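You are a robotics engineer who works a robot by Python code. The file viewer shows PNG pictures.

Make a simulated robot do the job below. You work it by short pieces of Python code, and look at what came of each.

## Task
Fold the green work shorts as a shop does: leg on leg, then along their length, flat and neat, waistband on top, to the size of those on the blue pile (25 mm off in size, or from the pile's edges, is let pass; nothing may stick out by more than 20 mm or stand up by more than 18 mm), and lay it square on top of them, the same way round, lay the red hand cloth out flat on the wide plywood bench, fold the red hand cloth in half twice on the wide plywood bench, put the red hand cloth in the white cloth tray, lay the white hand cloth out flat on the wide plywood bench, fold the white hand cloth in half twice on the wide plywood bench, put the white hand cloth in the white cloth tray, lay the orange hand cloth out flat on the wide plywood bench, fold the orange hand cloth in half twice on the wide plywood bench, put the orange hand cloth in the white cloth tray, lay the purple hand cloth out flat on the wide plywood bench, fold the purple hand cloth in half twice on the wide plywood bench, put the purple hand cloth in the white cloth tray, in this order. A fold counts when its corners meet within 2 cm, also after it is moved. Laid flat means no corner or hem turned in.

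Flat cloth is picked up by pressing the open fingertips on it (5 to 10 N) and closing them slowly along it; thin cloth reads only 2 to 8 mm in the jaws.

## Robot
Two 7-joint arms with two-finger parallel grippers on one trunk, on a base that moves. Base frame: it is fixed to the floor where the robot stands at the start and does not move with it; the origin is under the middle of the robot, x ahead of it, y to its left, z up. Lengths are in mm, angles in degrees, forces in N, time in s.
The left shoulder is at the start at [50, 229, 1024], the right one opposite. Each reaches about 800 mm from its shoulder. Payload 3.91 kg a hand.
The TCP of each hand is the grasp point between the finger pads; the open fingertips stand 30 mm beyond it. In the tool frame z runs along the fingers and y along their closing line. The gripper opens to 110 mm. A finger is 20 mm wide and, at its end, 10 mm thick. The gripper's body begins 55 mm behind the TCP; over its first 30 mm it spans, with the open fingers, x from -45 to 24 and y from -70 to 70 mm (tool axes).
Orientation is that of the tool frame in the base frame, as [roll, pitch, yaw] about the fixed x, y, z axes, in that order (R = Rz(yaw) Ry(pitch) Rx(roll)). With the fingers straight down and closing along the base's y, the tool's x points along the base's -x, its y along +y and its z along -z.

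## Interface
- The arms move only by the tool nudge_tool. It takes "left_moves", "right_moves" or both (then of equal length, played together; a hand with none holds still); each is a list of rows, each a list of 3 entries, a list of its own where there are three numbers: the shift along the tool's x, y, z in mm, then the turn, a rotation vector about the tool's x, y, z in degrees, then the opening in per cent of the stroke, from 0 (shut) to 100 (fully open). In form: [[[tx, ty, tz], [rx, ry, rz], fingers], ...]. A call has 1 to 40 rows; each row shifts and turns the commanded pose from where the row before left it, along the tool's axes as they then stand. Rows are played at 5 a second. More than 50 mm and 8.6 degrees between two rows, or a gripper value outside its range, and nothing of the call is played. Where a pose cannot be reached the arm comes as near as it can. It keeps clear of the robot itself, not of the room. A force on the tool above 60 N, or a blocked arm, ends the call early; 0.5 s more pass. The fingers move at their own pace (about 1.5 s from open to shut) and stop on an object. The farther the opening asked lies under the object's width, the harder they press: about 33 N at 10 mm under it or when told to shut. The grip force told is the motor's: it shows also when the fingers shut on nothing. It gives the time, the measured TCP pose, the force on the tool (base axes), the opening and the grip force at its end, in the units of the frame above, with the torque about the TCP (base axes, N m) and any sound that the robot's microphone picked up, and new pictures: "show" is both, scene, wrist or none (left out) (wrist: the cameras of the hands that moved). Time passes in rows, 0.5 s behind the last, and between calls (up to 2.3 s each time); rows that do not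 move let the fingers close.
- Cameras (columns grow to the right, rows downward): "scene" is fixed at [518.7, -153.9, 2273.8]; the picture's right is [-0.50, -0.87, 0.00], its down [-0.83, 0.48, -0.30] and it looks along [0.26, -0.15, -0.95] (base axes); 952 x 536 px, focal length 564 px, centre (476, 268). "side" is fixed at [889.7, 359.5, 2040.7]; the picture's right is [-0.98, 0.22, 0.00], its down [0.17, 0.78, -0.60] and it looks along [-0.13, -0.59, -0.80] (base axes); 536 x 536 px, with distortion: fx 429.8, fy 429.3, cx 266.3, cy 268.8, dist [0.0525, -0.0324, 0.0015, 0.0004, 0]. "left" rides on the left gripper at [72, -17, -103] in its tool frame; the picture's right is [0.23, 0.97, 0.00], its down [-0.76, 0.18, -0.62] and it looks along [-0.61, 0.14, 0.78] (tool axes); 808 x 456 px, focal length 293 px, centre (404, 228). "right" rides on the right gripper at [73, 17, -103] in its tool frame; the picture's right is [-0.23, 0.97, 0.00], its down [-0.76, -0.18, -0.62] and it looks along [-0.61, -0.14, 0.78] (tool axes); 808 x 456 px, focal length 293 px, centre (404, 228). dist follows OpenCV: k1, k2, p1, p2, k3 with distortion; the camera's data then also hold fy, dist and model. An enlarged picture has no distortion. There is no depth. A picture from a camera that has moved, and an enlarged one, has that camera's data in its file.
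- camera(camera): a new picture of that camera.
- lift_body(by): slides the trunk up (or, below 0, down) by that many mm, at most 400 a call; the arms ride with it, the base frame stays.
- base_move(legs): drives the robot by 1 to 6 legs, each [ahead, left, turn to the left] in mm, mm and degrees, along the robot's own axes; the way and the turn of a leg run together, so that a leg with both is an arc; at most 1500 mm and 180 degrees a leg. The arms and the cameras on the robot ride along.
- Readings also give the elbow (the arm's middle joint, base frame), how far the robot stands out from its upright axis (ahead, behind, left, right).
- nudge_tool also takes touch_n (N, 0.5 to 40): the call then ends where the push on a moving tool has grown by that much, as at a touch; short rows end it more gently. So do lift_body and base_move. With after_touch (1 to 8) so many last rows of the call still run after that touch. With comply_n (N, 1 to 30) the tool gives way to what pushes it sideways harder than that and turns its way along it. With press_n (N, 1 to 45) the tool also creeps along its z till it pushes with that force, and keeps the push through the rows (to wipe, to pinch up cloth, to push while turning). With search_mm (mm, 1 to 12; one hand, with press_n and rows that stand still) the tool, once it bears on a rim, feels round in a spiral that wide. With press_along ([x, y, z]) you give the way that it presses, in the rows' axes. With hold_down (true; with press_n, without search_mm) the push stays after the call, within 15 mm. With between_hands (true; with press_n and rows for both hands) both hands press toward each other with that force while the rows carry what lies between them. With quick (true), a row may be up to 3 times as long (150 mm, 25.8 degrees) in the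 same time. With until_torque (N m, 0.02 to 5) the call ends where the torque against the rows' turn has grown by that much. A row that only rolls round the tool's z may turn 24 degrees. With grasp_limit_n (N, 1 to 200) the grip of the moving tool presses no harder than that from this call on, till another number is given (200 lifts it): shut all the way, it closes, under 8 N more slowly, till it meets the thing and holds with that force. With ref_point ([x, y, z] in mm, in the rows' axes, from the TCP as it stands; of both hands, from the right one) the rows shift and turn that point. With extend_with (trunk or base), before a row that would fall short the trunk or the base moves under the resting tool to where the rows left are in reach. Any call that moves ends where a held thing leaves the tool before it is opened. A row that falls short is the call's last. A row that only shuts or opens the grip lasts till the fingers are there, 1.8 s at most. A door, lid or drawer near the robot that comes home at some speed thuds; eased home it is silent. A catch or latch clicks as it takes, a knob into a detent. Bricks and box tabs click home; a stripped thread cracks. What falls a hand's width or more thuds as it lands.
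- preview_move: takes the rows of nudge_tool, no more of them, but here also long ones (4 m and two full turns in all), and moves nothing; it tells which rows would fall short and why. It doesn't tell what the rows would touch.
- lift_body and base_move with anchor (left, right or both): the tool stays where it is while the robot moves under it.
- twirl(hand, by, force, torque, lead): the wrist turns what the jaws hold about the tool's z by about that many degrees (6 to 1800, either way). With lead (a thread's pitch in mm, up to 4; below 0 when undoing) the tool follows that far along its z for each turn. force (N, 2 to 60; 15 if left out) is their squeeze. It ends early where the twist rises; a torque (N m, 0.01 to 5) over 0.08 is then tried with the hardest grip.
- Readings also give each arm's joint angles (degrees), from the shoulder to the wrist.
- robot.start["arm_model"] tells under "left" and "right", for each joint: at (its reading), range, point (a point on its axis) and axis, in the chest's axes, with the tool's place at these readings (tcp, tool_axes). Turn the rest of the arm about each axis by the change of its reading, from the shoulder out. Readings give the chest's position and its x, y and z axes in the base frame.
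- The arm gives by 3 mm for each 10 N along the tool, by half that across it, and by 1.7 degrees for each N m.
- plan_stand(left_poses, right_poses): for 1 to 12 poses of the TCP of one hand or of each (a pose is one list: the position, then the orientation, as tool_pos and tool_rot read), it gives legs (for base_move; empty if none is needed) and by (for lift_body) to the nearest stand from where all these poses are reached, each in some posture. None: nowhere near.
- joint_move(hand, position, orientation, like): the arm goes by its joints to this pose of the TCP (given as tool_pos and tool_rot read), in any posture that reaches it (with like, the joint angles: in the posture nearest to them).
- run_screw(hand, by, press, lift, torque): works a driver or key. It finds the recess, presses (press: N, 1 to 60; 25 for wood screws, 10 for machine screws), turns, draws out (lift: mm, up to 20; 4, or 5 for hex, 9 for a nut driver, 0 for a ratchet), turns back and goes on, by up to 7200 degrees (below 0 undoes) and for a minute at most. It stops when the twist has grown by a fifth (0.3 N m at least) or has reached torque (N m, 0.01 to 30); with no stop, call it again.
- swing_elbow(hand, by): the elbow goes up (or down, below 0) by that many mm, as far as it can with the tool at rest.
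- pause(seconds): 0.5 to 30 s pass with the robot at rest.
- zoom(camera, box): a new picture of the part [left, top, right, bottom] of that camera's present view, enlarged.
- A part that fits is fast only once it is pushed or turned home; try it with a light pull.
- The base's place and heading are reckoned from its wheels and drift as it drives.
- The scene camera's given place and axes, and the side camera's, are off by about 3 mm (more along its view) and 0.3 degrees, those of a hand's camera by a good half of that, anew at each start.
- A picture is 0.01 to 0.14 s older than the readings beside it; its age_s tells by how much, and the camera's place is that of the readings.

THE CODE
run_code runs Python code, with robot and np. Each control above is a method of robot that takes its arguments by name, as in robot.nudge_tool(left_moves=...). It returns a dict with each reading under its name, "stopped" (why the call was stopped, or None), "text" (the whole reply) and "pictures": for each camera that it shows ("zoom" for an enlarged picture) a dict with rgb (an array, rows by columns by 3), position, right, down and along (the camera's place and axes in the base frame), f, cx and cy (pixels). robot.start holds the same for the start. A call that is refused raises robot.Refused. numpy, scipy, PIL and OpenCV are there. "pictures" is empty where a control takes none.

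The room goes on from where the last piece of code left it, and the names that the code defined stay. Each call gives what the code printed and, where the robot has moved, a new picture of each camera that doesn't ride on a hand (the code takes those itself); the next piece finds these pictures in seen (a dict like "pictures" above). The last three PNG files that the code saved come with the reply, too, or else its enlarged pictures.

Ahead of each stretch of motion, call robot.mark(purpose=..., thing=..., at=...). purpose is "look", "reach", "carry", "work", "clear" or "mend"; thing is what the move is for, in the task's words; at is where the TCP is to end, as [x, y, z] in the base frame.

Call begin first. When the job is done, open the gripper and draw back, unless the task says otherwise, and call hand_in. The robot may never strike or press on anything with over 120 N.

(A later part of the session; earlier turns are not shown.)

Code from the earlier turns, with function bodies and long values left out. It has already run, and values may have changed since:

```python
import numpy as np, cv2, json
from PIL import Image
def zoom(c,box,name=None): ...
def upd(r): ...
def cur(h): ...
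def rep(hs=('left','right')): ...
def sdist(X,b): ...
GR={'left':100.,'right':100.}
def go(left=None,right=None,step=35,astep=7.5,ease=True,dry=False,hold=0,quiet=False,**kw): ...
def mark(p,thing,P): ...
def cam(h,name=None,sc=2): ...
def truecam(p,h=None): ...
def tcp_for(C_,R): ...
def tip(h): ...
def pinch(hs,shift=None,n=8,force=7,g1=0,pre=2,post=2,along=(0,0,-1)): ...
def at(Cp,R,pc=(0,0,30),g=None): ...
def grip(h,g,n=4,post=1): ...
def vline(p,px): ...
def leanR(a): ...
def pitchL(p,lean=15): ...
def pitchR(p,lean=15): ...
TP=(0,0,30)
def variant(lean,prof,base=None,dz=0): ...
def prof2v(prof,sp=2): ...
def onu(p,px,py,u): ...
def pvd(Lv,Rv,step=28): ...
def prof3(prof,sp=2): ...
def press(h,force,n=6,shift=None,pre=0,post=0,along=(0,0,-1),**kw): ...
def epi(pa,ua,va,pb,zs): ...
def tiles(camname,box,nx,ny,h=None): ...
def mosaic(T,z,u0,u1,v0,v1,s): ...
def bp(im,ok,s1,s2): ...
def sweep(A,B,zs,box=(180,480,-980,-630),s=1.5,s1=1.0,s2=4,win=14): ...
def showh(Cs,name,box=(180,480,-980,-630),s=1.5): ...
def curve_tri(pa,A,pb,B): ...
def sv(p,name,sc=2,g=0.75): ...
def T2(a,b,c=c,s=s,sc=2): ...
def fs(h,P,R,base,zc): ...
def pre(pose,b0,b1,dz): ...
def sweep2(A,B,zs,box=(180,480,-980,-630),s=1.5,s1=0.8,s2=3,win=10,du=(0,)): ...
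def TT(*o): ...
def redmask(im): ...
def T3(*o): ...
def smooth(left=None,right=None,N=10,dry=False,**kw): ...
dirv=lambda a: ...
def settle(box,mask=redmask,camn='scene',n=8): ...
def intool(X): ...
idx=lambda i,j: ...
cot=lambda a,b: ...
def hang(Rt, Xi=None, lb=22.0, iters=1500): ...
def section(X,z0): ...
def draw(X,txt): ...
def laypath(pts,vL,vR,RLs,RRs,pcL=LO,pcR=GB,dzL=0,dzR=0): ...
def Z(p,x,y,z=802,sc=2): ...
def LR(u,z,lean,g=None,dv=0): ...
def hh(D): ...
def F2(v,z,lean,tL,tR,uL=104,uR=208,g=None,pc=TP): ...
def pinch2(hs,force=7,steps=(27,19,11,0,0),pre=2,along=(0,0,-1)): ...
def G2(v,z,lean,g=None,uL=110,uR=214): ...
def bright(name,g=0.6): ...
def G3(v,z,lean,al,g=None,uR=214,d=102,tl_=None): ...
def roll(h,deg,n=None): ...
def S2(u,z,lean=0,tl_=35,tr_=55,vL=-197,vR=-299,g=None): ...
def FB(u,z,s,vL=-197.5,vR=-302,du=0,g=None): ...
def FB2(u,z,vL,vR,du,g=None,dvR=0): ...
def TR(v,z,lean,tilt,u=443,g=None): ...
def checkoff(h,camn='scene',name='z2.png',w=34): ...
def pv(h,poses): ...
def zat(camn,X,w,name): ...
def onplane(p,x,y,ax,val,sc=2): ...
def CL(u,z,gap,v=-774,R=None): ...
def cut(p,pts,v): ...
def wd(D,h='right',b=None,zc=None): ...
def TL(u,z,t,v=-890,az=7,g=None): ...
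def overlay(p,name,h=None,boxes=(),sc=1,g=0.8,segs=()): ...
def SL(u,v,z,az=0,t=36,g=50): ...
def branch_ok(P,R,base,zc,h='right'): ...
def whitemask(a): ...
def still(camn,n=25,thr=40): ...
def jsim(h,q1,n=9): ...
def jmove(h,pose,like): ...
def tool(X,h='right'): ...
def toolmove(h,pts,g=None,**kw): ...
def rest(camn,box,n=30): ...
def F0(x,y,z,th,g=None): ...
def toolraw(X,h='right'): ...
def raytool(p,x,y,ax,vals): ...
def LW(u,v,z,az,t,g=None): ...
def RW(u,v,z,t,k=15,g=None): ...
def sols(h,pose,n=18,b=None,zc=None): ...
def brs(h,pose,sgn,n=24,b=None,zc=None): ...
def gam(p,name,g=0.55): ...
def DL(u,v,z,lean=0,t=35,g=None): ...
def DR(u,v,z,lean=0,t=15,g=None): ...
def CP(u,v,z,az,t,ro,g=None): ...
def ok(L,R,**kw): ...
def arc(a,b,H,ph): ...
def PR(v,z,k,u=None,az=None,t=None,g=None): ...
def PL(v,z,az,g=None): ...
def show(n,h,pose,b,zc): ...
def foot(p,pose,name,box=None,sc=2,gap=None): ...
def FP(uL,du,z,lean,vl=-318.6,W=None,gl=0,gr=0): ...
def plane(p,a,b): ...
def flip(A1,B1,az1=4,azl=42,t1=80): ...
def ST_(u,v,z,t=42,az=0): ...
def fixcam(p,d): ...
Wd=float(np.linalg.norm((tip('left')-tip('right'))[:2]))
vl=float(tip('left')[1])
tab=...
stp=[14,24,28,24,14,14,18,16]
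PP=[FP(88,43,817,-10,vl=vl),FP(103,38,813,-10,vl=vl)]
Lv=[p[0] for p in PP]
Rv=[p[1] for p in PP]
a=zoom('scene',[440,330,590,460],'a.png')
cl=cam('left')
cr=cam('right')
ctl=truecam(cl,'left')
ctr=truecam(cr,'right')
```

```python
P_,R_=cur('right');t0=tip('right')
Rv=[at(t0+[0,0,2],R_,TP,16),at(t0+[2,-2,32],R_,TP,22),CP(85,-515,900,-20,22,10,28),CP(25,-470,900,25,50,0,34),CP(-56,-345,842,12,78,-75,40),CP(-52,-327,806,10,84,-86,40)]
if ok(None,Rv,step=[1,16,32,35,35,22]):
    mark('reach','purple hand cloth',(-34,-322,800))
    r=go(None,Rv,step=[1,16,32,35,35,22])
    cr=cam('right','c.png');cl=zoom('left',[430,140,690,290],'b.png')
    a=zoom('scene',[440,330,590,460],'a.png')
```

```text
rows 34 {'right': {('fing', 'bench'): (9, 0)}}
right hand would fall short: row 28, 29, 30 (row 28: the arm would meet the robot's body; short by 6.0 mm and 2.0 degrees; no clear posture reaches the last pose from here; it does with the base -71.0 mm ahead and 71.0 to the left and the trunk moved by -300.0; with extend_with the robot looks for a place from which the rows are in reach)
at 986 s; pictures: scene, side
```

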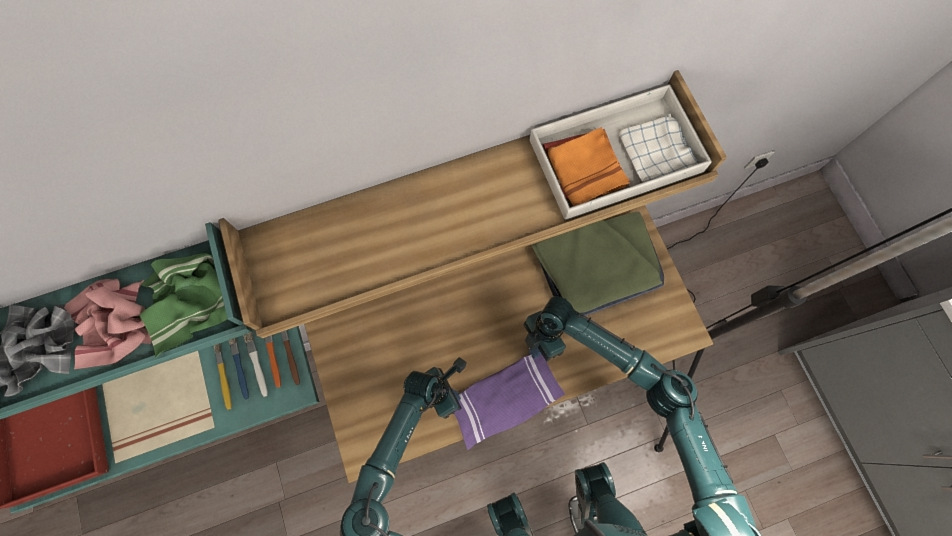

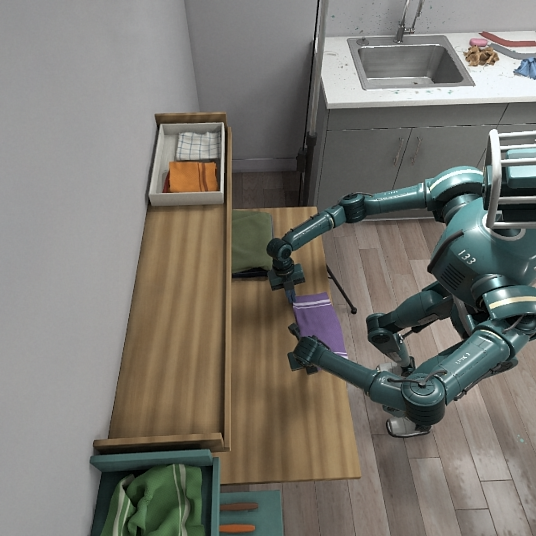

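```python
for v5,v6 in [((-46,-352,842,12,76,-75),(-42,-330,808,10,83,-86)),((-44,-350,842,18,76,-75),(-42,-330,808,18,83,-86)),((-46,-350,842,22,76,-75),(-46,-334,806,24,84,-86))]:
    Rv=[at(t0+[0,0,2],R_,TP,16),at(t0+[2,-2,32],R_,TP,22),CP(85,-515,900,-20,22,10,28),CP(25,-470,900,25,50,0,34),CP(*v5,40),CP(*v6,40)]
    print(v5,v6);ok(None,Rv,step=[1,16,32,35,35,22])
    print(brs('right',Rv[-1],-1),brs('right',Rv[-1],1))
```

```text
(-46, -352, 842, 12, 76, -75) (-42, -330, 808, 10, 83, -86)
rows 34 {'right': {('fing', 'bench'): (9, 0)}}
every row is in reach
[(60, [43, -8, -114, 91, -38, -102, -164]), (75, [52, -13, -123, 91, -25, -108, -155]), (90, [61, -20, -131, 91, -11, -112, -144])] [(0, [1, -5, -74, 91, 101, 66, -6]), (15, [12, -3, -84, 91, 110, 76, -3]), (30, [22, -3, -95, 91, 120, 86, 2]), (45, [33, -5, -105, 91, 130, 95, 8]), (60, [43, -8, -114, 91, 142, 102, 16]), (75, [52, -13, -123, 91, 155, 108, 25])]
(-44, -350, 842, 18, 76, -75) (-42, -330, 808, 18, 83, -86)
rows 35 {'right': {('fing', 'bench'): (9, 0)}}
every row is in reach
[(0, [0, 0, -72, 96, -77, -55, 171]), (60, [43, -3, -114, 96, -42, -94, -166]), (75, [53, -8, -123, 96, -31, -101, -157]), (90, [62, -14, -131, 96, -18, -106, -146]), (105, [70, -22, -139, 96, -5, -108, -135])] [(0, [0, 0, -72, 96, 103, 55, -9]), (15, [11, 2, -82, 96, 111, 66, -5]), (30, [22, 2, -93, 96, 119, 76, 0]), (45, [33, 1, -103, 96, 128, 86, 6]), (60, [43, -3, -114, 96, 138, 94, 14]), (75, [53, -8, -123, 96, 149, 101, 23]), (90, [62, -14, -131, 96, 162, 106, 34])]
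(-46, -350, 842, 22, 76, -75) (-46, -334, 806, 24, 84, -86)
rows 35 {'right': {('fing', 'bench'): (9, 0)}}
every row is in reach
[(0, [-1, 4, -70, 100, -76, -47, 170]), (60, [43, 2, -114, 100, -46, -88, -166]), (75, [53, -3, -123, 100, -36, -95, -157]), (90, [62, -10, -132, 100, -25, -101, -147]), (105, [70, -18, -140, 100, -13, -105, -136])] [(0, [-1, 4, -70, 100, 104, 47, -10]), (15, [10, 6, -81, 100, 111, 58, -5]), (30, [21, 7, -92, 100, 118, 69, 0]), (45, [32, 6, -103, 100, 125, 79, 6]), (60, [43, 2, -114, 100, 134, 88, 14]), (75, [53, -3, -123, 100, 144, 95, 23]), (90, [62, -10, -132, 100, 155, 101, 33])]
at 986 s; pictures: scene, side
```

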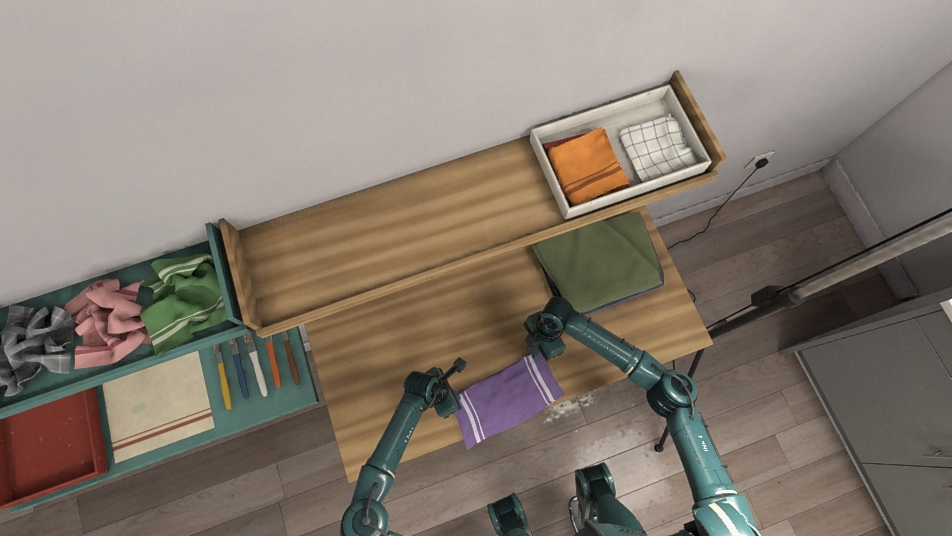

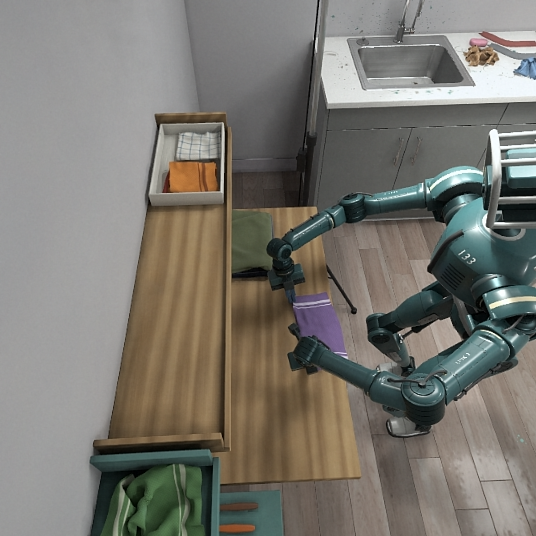

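```python
Rv=[at(t0+[1,0,2],R_,TP,16),at(t0+[2,-2,32],R_,TP,22),CP(85,-515,900,-20,22,10,28),CP(25,-470,900,25,50,0,34),CP(-46,-350,842,12,76,-75,40),CP(-41,-327,806,10,83,-86,40)]
Pl,Rl=cur('left');Lv=[(Pl+[3,0,0],Rl,0)]+[(Pl+[6,0,0],Rl,0)]*5
if ok(Lv,Rv,step=[1,16,32,35,35,22]):
    mark('reach','purple hand cloth',(-34,-322,800))
    r=go(Lv,Rv,step=[1,16,32,35,35,22])
    cr=cam('right','c.png');cl=zoom('left',[430,140,690,290],'b.png')
    a=zoom('scene',[440,330,590,460],'a.png')
```

```text
rows 35 {'left': {('fing', 'bench'): (9, 34)}, 'right': {('fing', 'bench'): (9, 0)}}
every row is in reach
{"left joints allow a turn about the tool's z of": [130.0, -230.0], "right joints allow a turn about the tool's z of": [100.0, -20.0]}
t 999.4 stopped None base [-400.2 -475.    -0.1] chest z 1129.0
  left [ 112.6 -309.1  841.7] [-113.7   18.   -35.2] w 2.5 gf 4.4 F [-0.5  0.7 -0.2] q [  92.   38. -114.   79.  -65.   65.  -46.] elb [ -93.  -71. 1130.]
  right [ -69.3 -331.8  809.1] [  9.9  83.1 -86.5] w 43.1 gf 0.0 F [-0.2  0.1  0.5] q [  41.  -10. -113.   87.  -39. -101. -166.] elb [-158. -632.  896.]
at 999 s; pictures: scene, side, c.png, b.png, a.png
```

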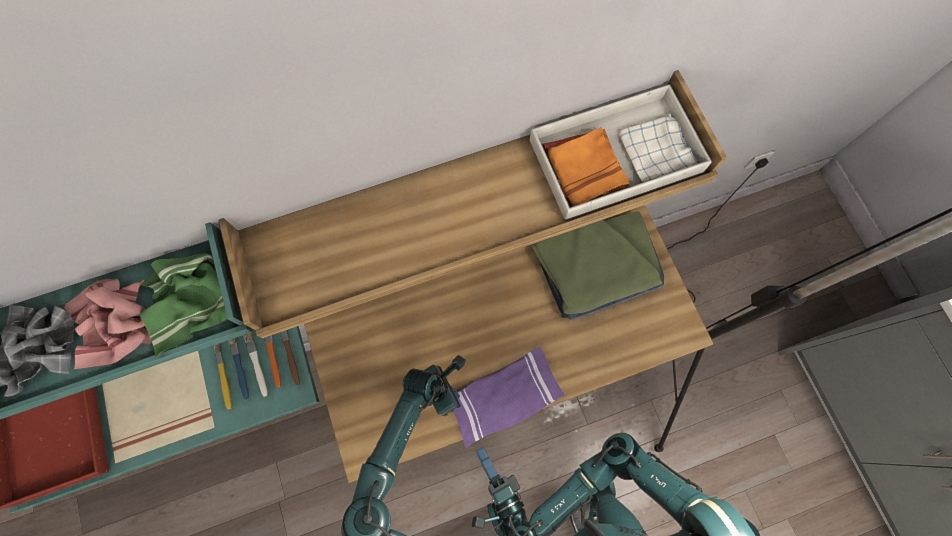

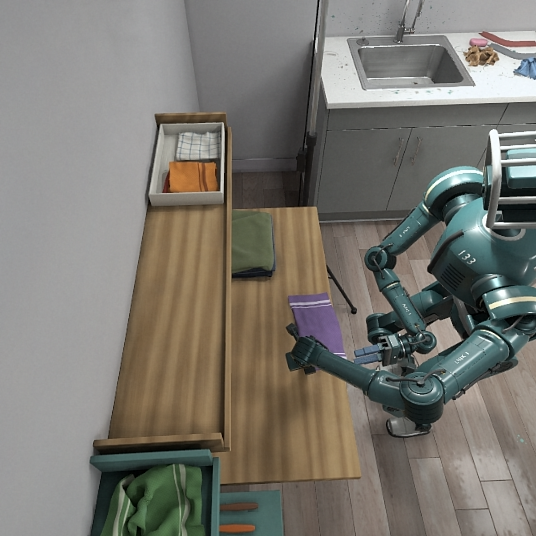

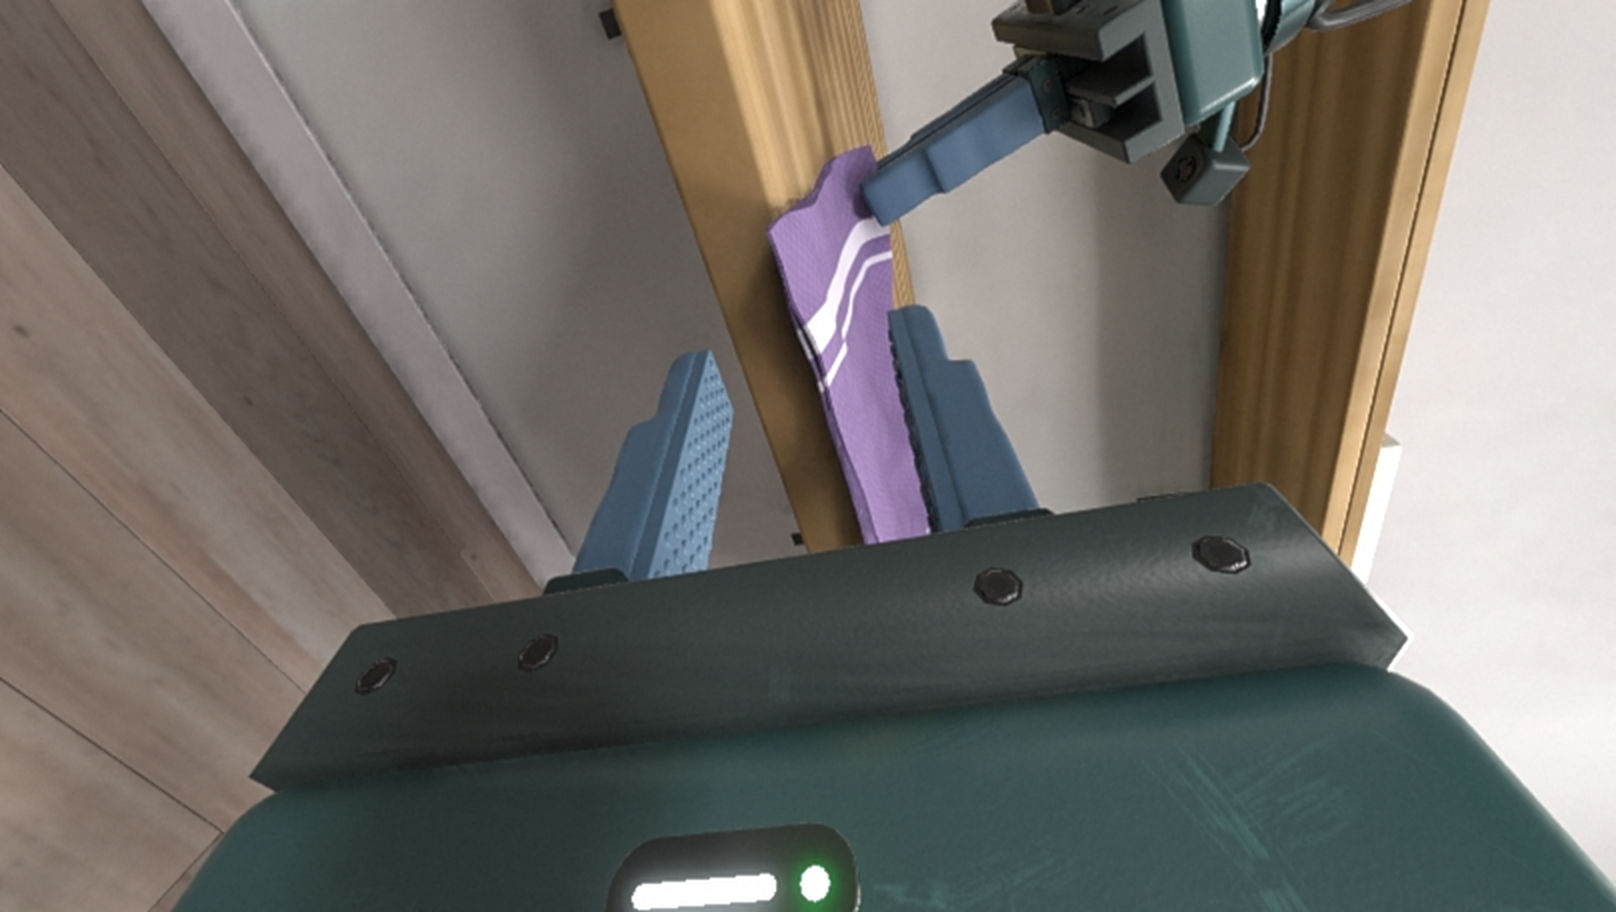

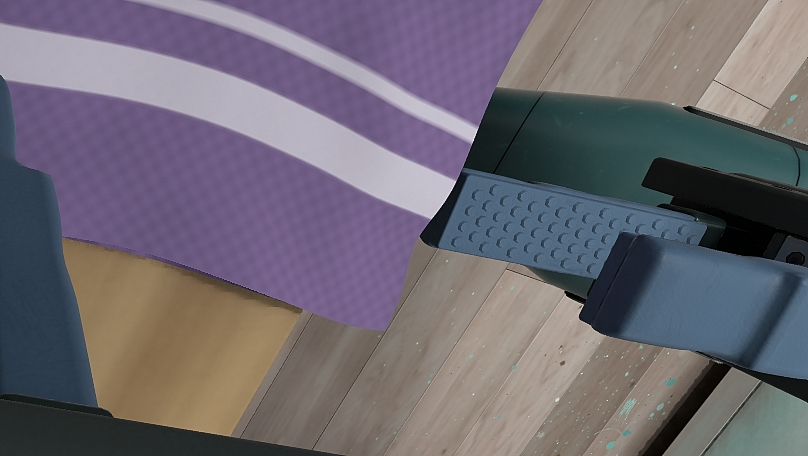

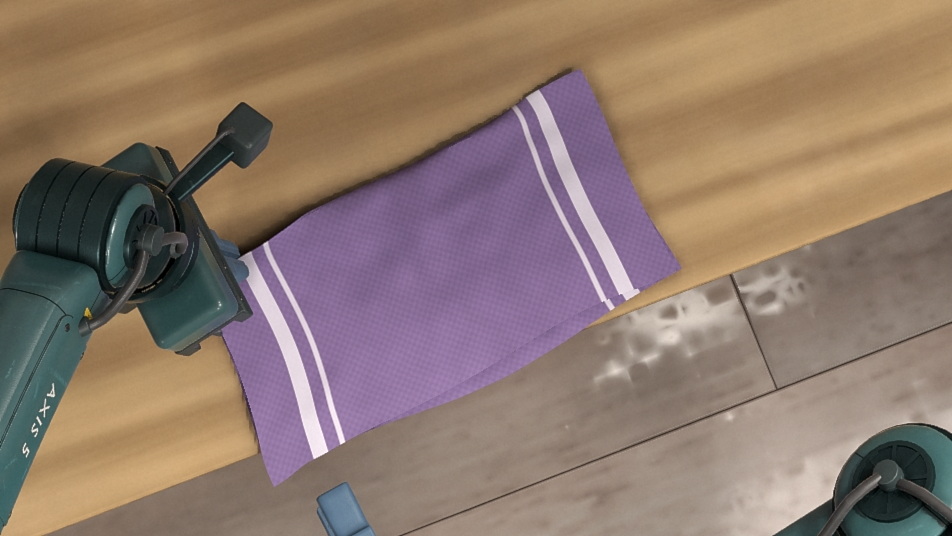

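```python
z1=zoom('right',[350,85,460,205],'c.png')
ctr=truecam(cr,'right');ctl=truecam(cl,'left')
print('corner by scene',Z(a,275,487,z=797,sc=1),'by left',[Z(ctl,386,329,z=z,sc=1) for z in (792,797,802)])
print('right ray',[Z(ctr,768,232,z=z,sc=2) for z in (795,798,801,804)],raytool(cr,768/2,232/2,2,[48,52,56,60]))
print(T3((a,275,487,1),(ctr,768,232,2)),T3((ctl,386,329,1),(ctr,768,232,2)))
P_,R_=cur('right')
for q in ([10,21.5,30],[-10,21.5,30],[10,31,30],[-10,31,30]): X=P_+R_@q;print(X.round(1))
print('finger tips by scene',Z(a,317,498,z=836,sc=1),Z(a,346,483,z=836,sc=1))
```

```text
corner by scene [ -20.2 -300.1  797. ] by left [array([ -32.6, -303.2,  792. ]), array([ -26.7, -304.5,  797. ]), array([ -20.9, -305.8,  802. ])]
right ray [array([  -2.1, -298.7,  795. ]), array([ -13.1, -297.5,  798. ]), array([ -24.1, -296.3,  801. ]), array([ -35.1, -295. ,  804. ])] [array([28. , -3.2, 48. ]), array([26.9, -3.7, 52. ]), array([25.7, -4.3, 56. ]), array([24.5, -4.8, 60. ])]
(array([ -20. , -298.5,  799.8]), [1.7, 1.7]) (array([ -23. , -300.8,  800.1]), [4.4, 4.4])
[ -38.9 -317.7  827.4]
[ -35.6 -337.4  826.2]
[ -37.6 -318.1  836.8]
[ -34.3 -337.8  835.6]
finger tips by scene [ -34.4 -322.   836. ] [ -32.4 -340.9  836. ]
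at 999 s; pictures: c.png
```

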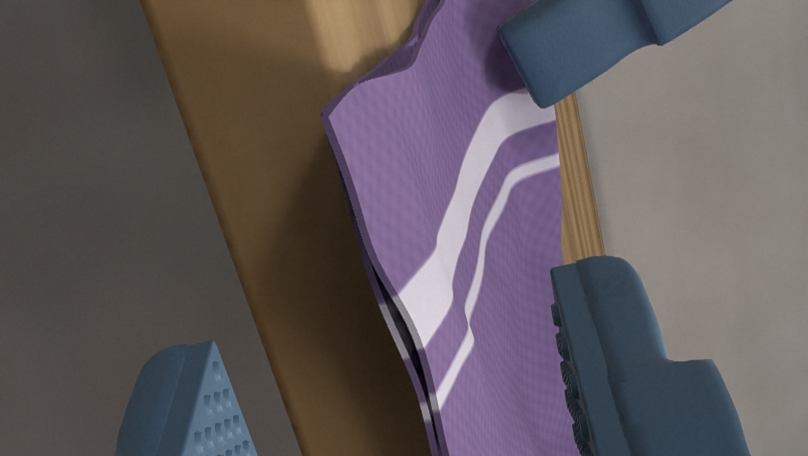

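```python
Rv=[CP(-24,-316,801,9,86,-89,36),CP(-5,-311.5,800.5,8,87,-90,28)]
if ok(None,Rv,step=[14,9]):
    mark('reach','purple hand cloth',(-35,-315,802))
    r=go(None,Rv,step=[14,9])
    if not r['stopped']:
        r=upd(robot.nudge_tool(right_moves=[[[0,0,0],[0,0,0],g_] for g_ in (14,0,0)]));GR['right']=0;rep(['right'])
    cr=cam('right','c.png');cl=zoom('left',[430,140,690,290],'b.png')
    a=zoom('scene',[440,330,590,460],'a.png')
```

```text
rows 5 {'right': {('fing', 'bench'): (4, 4)}}
every row is in reach
{"right joints allow a turn about the tool's z of": [80.0, -10.0]}
t 1001.0 stopped None base [-400.2 -475.    -0.1] chest z 1129.0
  right [ -34.5 -316.1  802. ] [  7.9  86.8 -89.5] w 29.9 gf 0.0 F [-0.3  0.   0.7] q [  42.  -14. -112.   76.  -40.  -97. -164.] elb [-158. -612.  903.]
t 1002.2 stopped None base [-400.2 -475.    -0.1] chest z 1129.0
  right [ -34.7 -316.   802.7] [  7.9  87.  -89.4] w 2.6 gf 33.4 F [-0.2 -0.   3. ] q [  42.  -14. -112.   76.  -40.  -97. -164.] elb [-157. -612.  903.]
at 1002 s; pictures: scene, side, c.png, b.png, a.png
```

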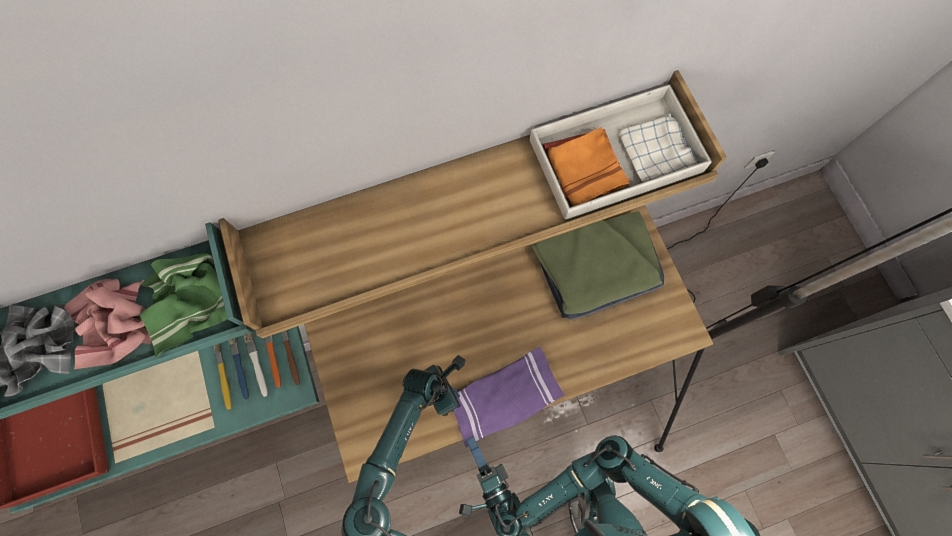

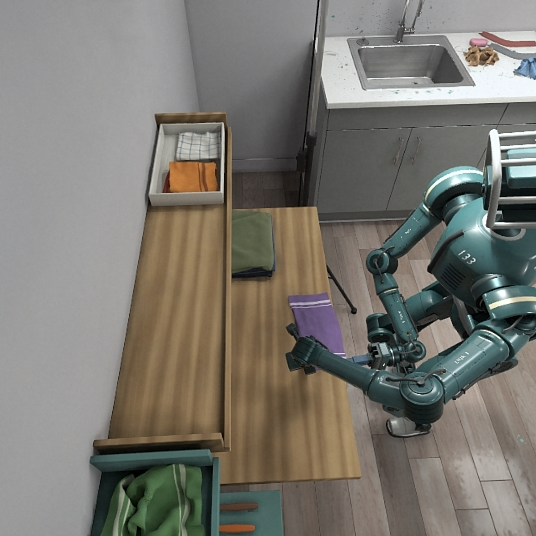

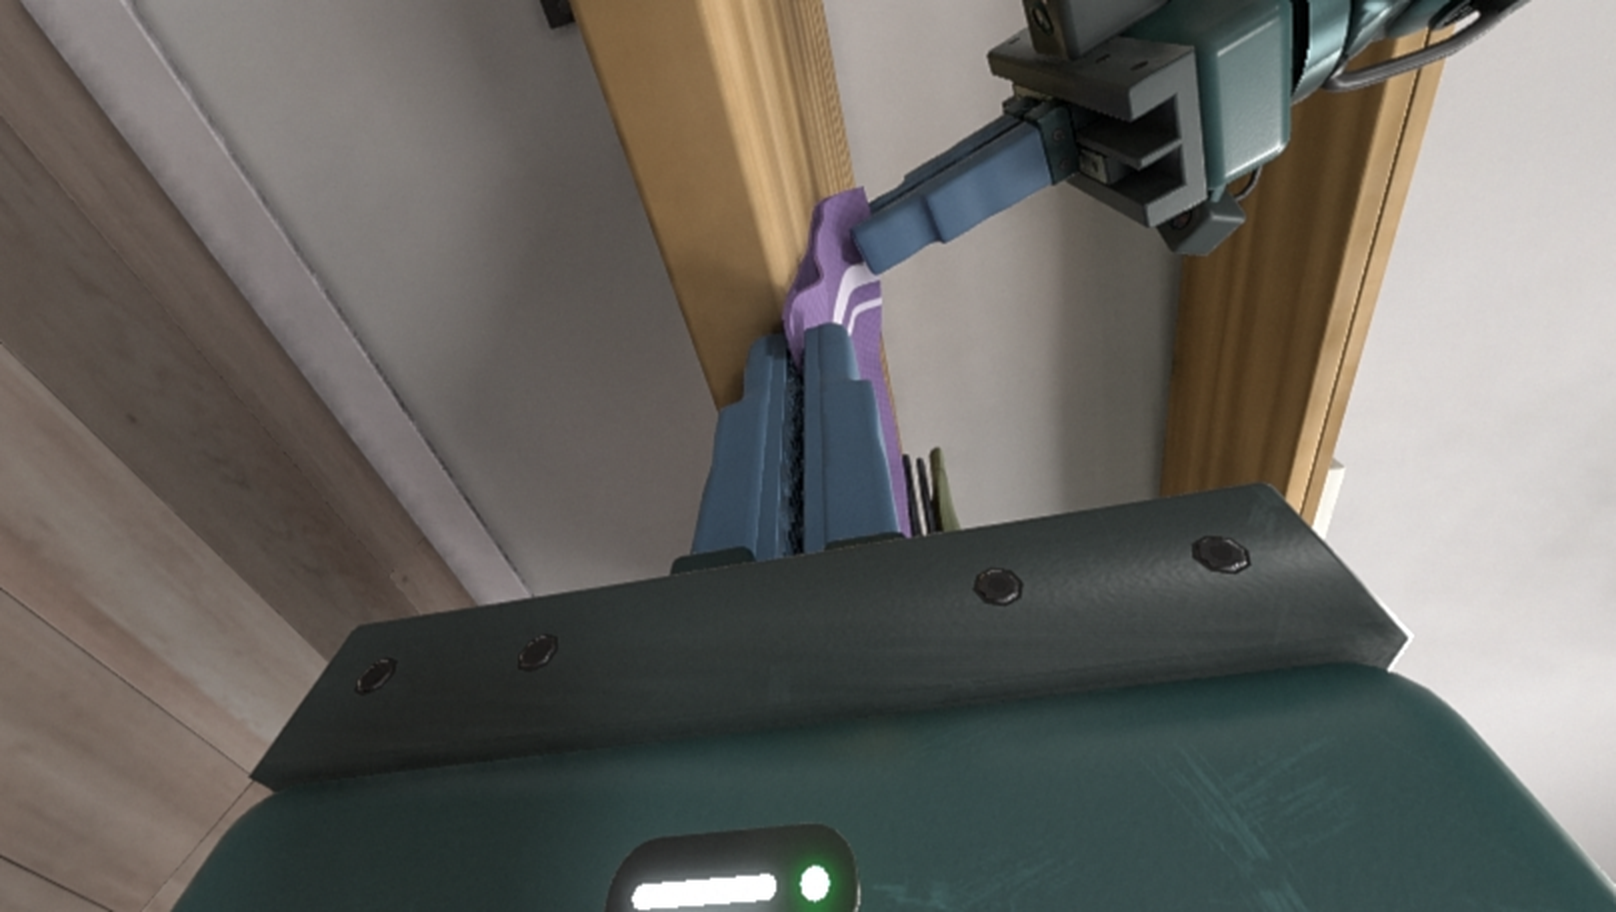

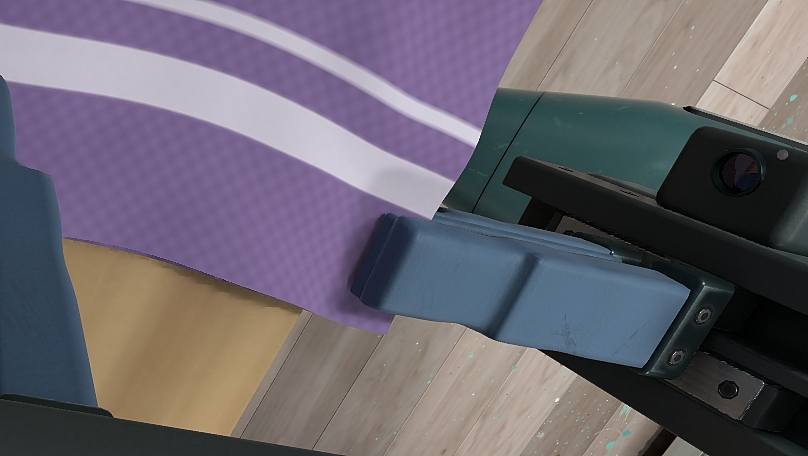

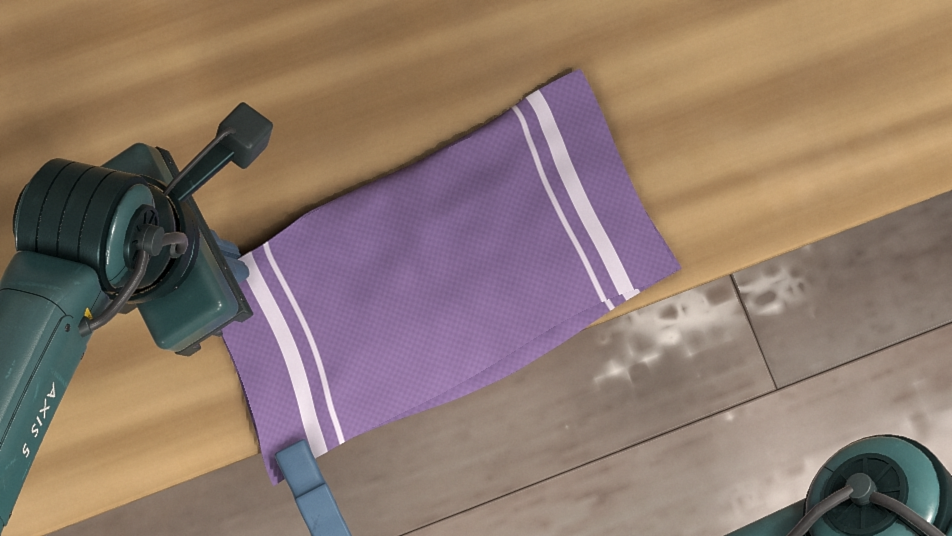

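```python
print('right corner',Z(a,680,268,z=803,sc=1),'crease end',Z(a,579,68,z=812,sc=1),'left corner',Z(a,275,486,z=801,sc=1),'stripe at crease',Z(a,534,92,z=812,sc=1),Z(a,249,256,z=815,sc=1))
A0=np.array([-20.,-297.5,801.]);REF=tool(A0);B0=tip('left');RLs=cur('left')[1];print(REF,B0)
Lv,Rv=flip((13.5,-570,828),(141,-540,830))
D=go(Lv,Rv,step=[14,24,30,30,30,26,18,10],dry=True)
print(hh(D));print([int(np.linalg.norm(l[0]+l[1]@TP-r[0]-r[1]@TP)) for l,r in zip(D['left'],D['right'])]);print(wd(D,'left'),wd(D,'right'))
```

```text
right corner [  15.3 -579.6  803. ] crease end [ 151.1 -566.   812. ] left corner [ -19.7 -300.4  801. ] stripe at crease [ 146.7 -533.7  812. ] [ 112.7 -331.3  815. ]
[16.3 -1.  17.2] [ 108.7 -317.6  813.1]
rows 27 {'left': {('fing', 'bench'): (12, 0)}, 'right': {('fing', 'bench'): (4, 0)}}
every row is in reach
[100, 97, 93, 89, 85, 83, 81, 81, 83, 85, 89, 92, 97, 101, 102, 104, 104, 102, 101, 100, 101, 101, 100, 98, 96, 95, 95]
[114, 113, 113, 113, 114, 114, 114, 114, 115, 115, 116, 116, 116, 117, 117, 117, 117, 118, 118, 118, 118, 118, 118, 117, 117, 117, 117]
[495, 489, 484, 478, 473, 470, 468, 470, 474, 479, 485, 490, 495, 500, 506, 511, 516, 522, 528, 535, 542, 550, 558, 566, 572, 576, 577] [493, 483, 472, 461, 449, 439, 428, 418, 407, 397, 387, 378, 370, 361, 353, 346, 341, 337, 334, 332, 331, 332, 333, 336, 338, 340, 340]
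at 1002 s; pictures: scene, side
```

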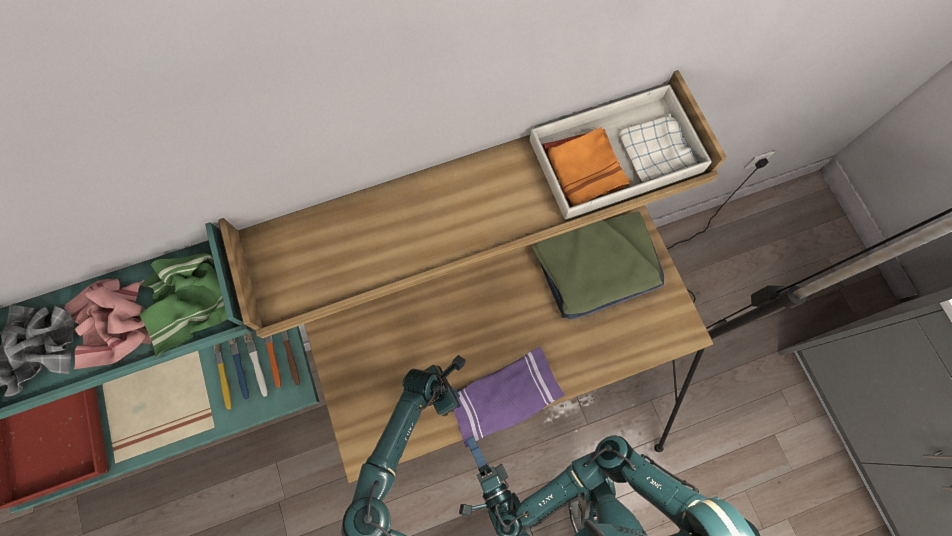

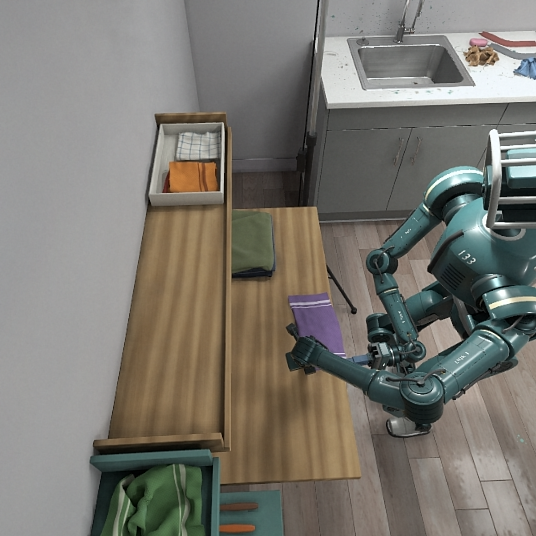

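```python
Lv,Rv=flip((13.5,-570,828),(138.5,-543,830))
if ok(Lv,Rv,step=[14,24,30,30,30,26,18,10]):
    mark('work','purple hand cloth',(0,-555,832))
    r=go(Lv,Rv,step=[14,24,30,30,30,26,18,10])
    cr=cam('right','c.png');cl=cam('left','b.png')
    a=zoom('scene',[470,325,600,435],'a.png')
```

```text
rows 27 {'left': {('fing', 'bench'): (12, 0)}, 'right': {('fing', 'bench'): (4, 0)}}
every row is in reach
{"left joints allow a turn about the tool's z of": [270.0, -80.0], "right joints allow a turn about the tool's z of": [120.0, -210.0]}
t 1008.0 stopped None base [-400.2 -475.    -0.1] chest z 1128.9
  left [ 137.6 -543.2  859.8] [42.   0.1 -0. ] w 2.5 gf 5.0 F [-0.5  0.5 -0.4] q [  97.   -8. -124.   53.  -62.   68.   96.] elb [ -46. -307. 1155.]
  right [  -5.7 -554.8  827.5] [ 3.9 80.  79.6] w 2.8 gf 32.9 F [-0.3  0.5  0.2] q [ 13.  30. -72. 119. -56. -72. -18.] elb [-280. -845.  861.]
at 1008 s; pictures: scene, side, c.png, b.png, a.png
```

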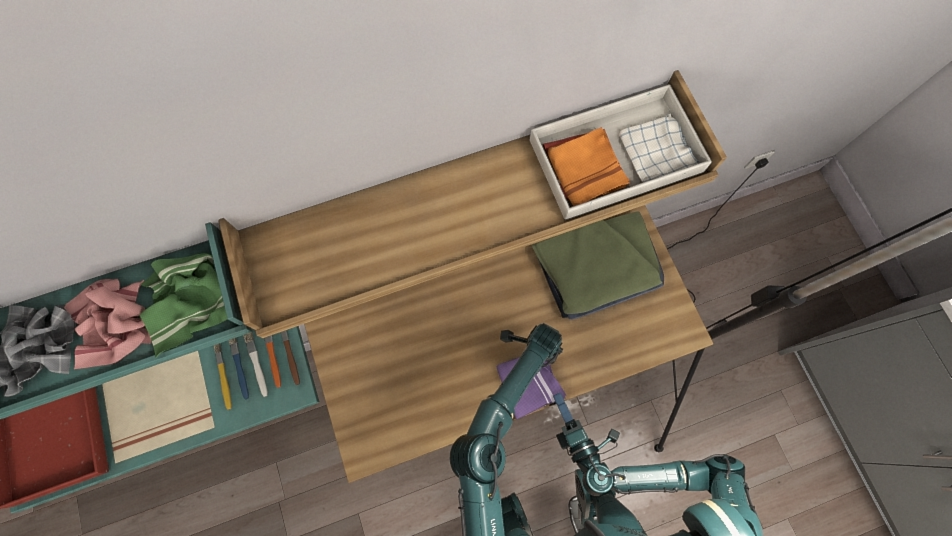

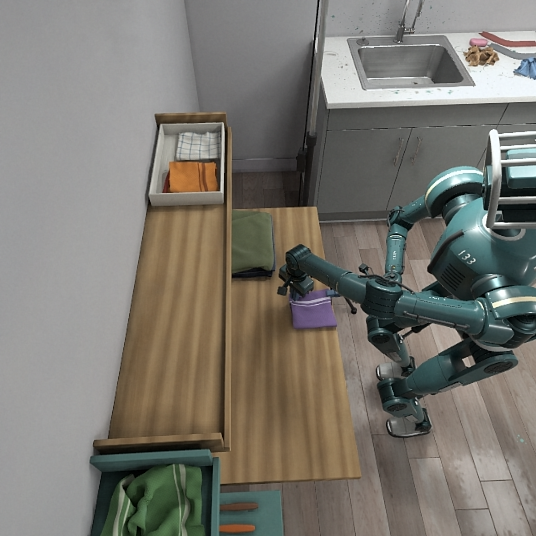

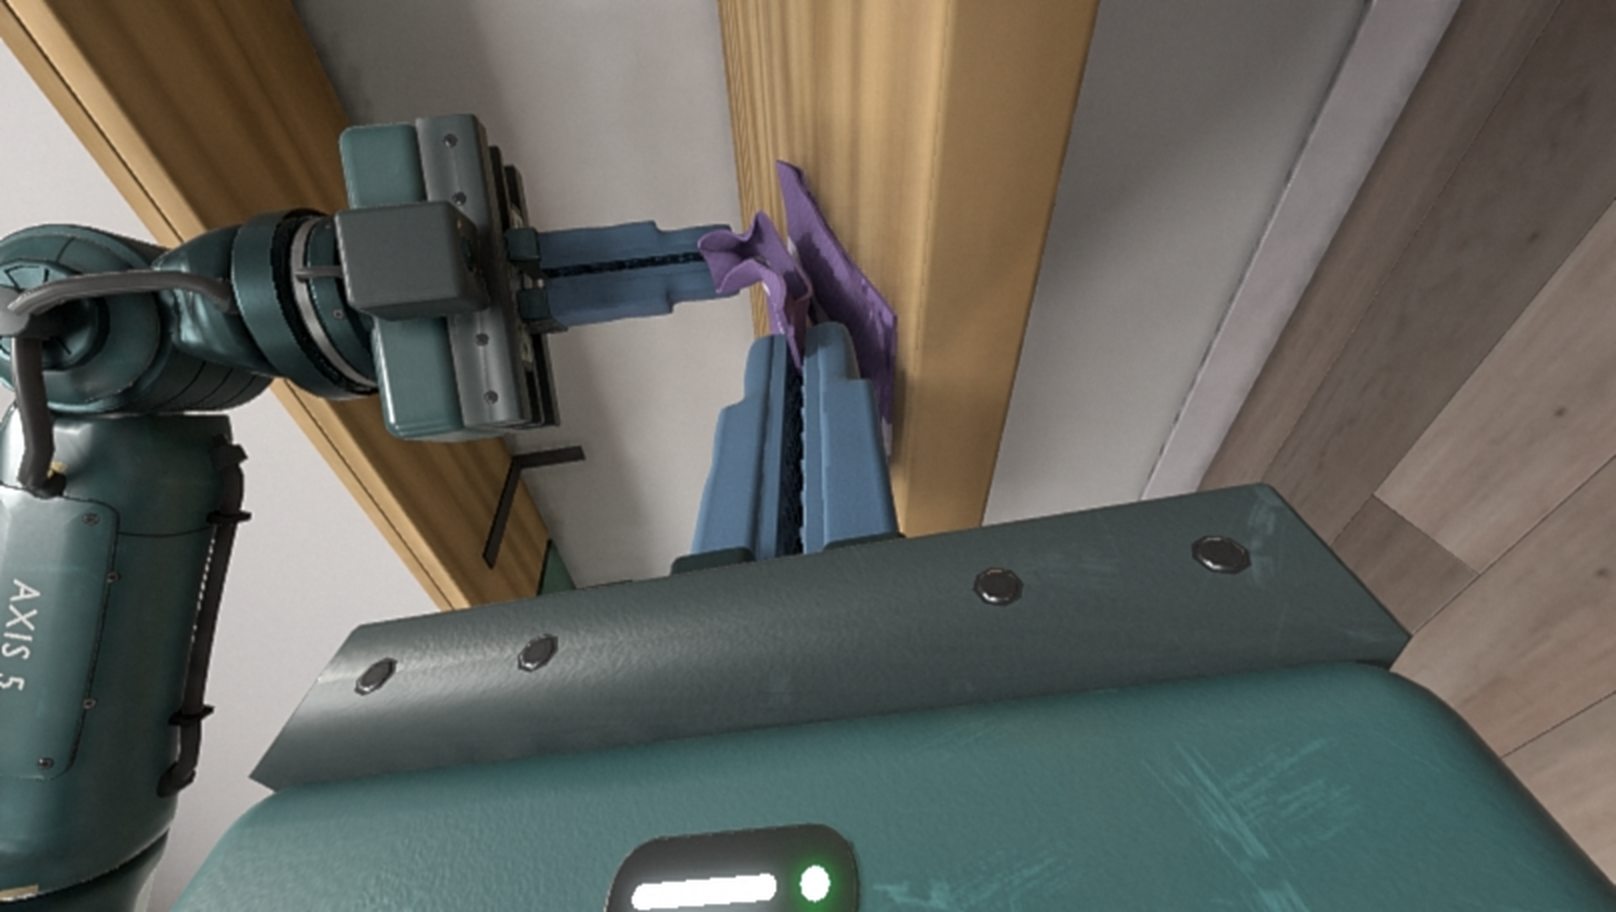

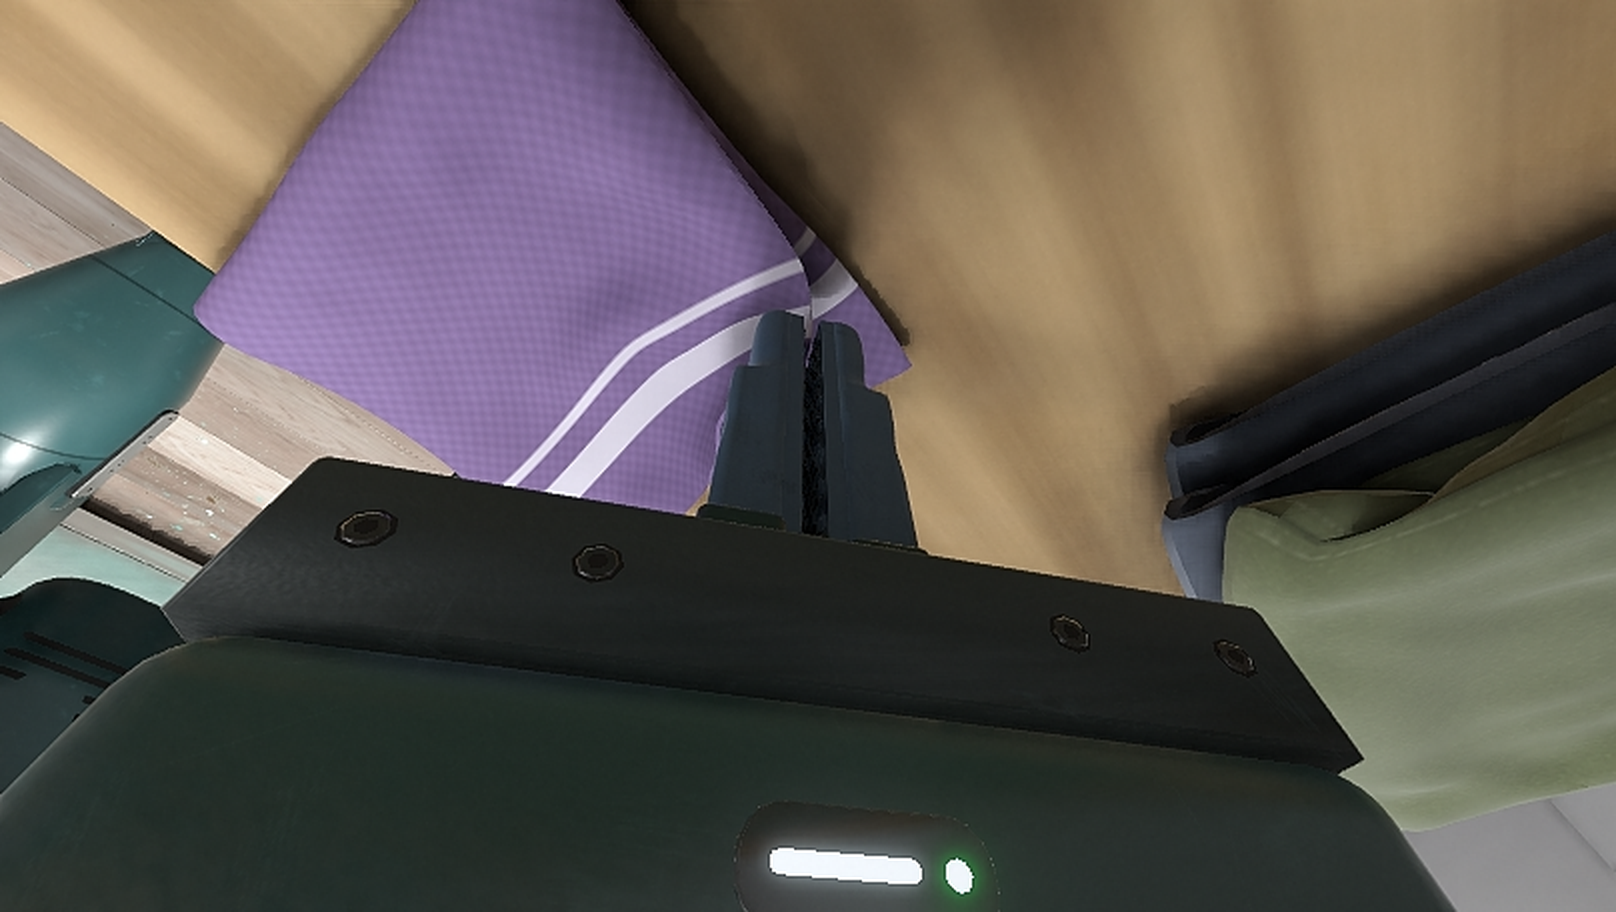

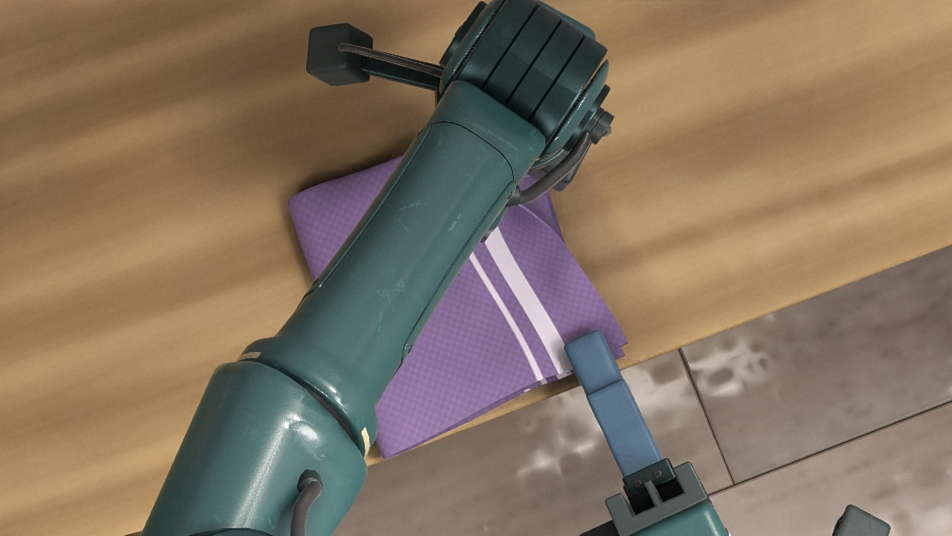

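```python
a=zoom('scene',[545,380,585,410],'a.png')
z1=zoom('right',[335,65,475,215],'c.png')
b=zoom('side',[280,275,350,345],'b.png')
ctl=truecam(cl,'left');ctr=truecam(cr,'right')
print('lower crease end, left cam',Z(ctl,911,368,z=810,sc=2),Z(ctl,906,346,z=804,sc=2))
print('REF now',(cur('right')[0]+cur('right')[1]@REF).round(1))
```

```text
lower crease end, left cam [ 154.1 -571.9  810. ] [ 155.5 -567.9  804. ]
REF now [  12.9 -569.4  828.4]
at 1008 s; pictures: a.png, c.png, b.png
```

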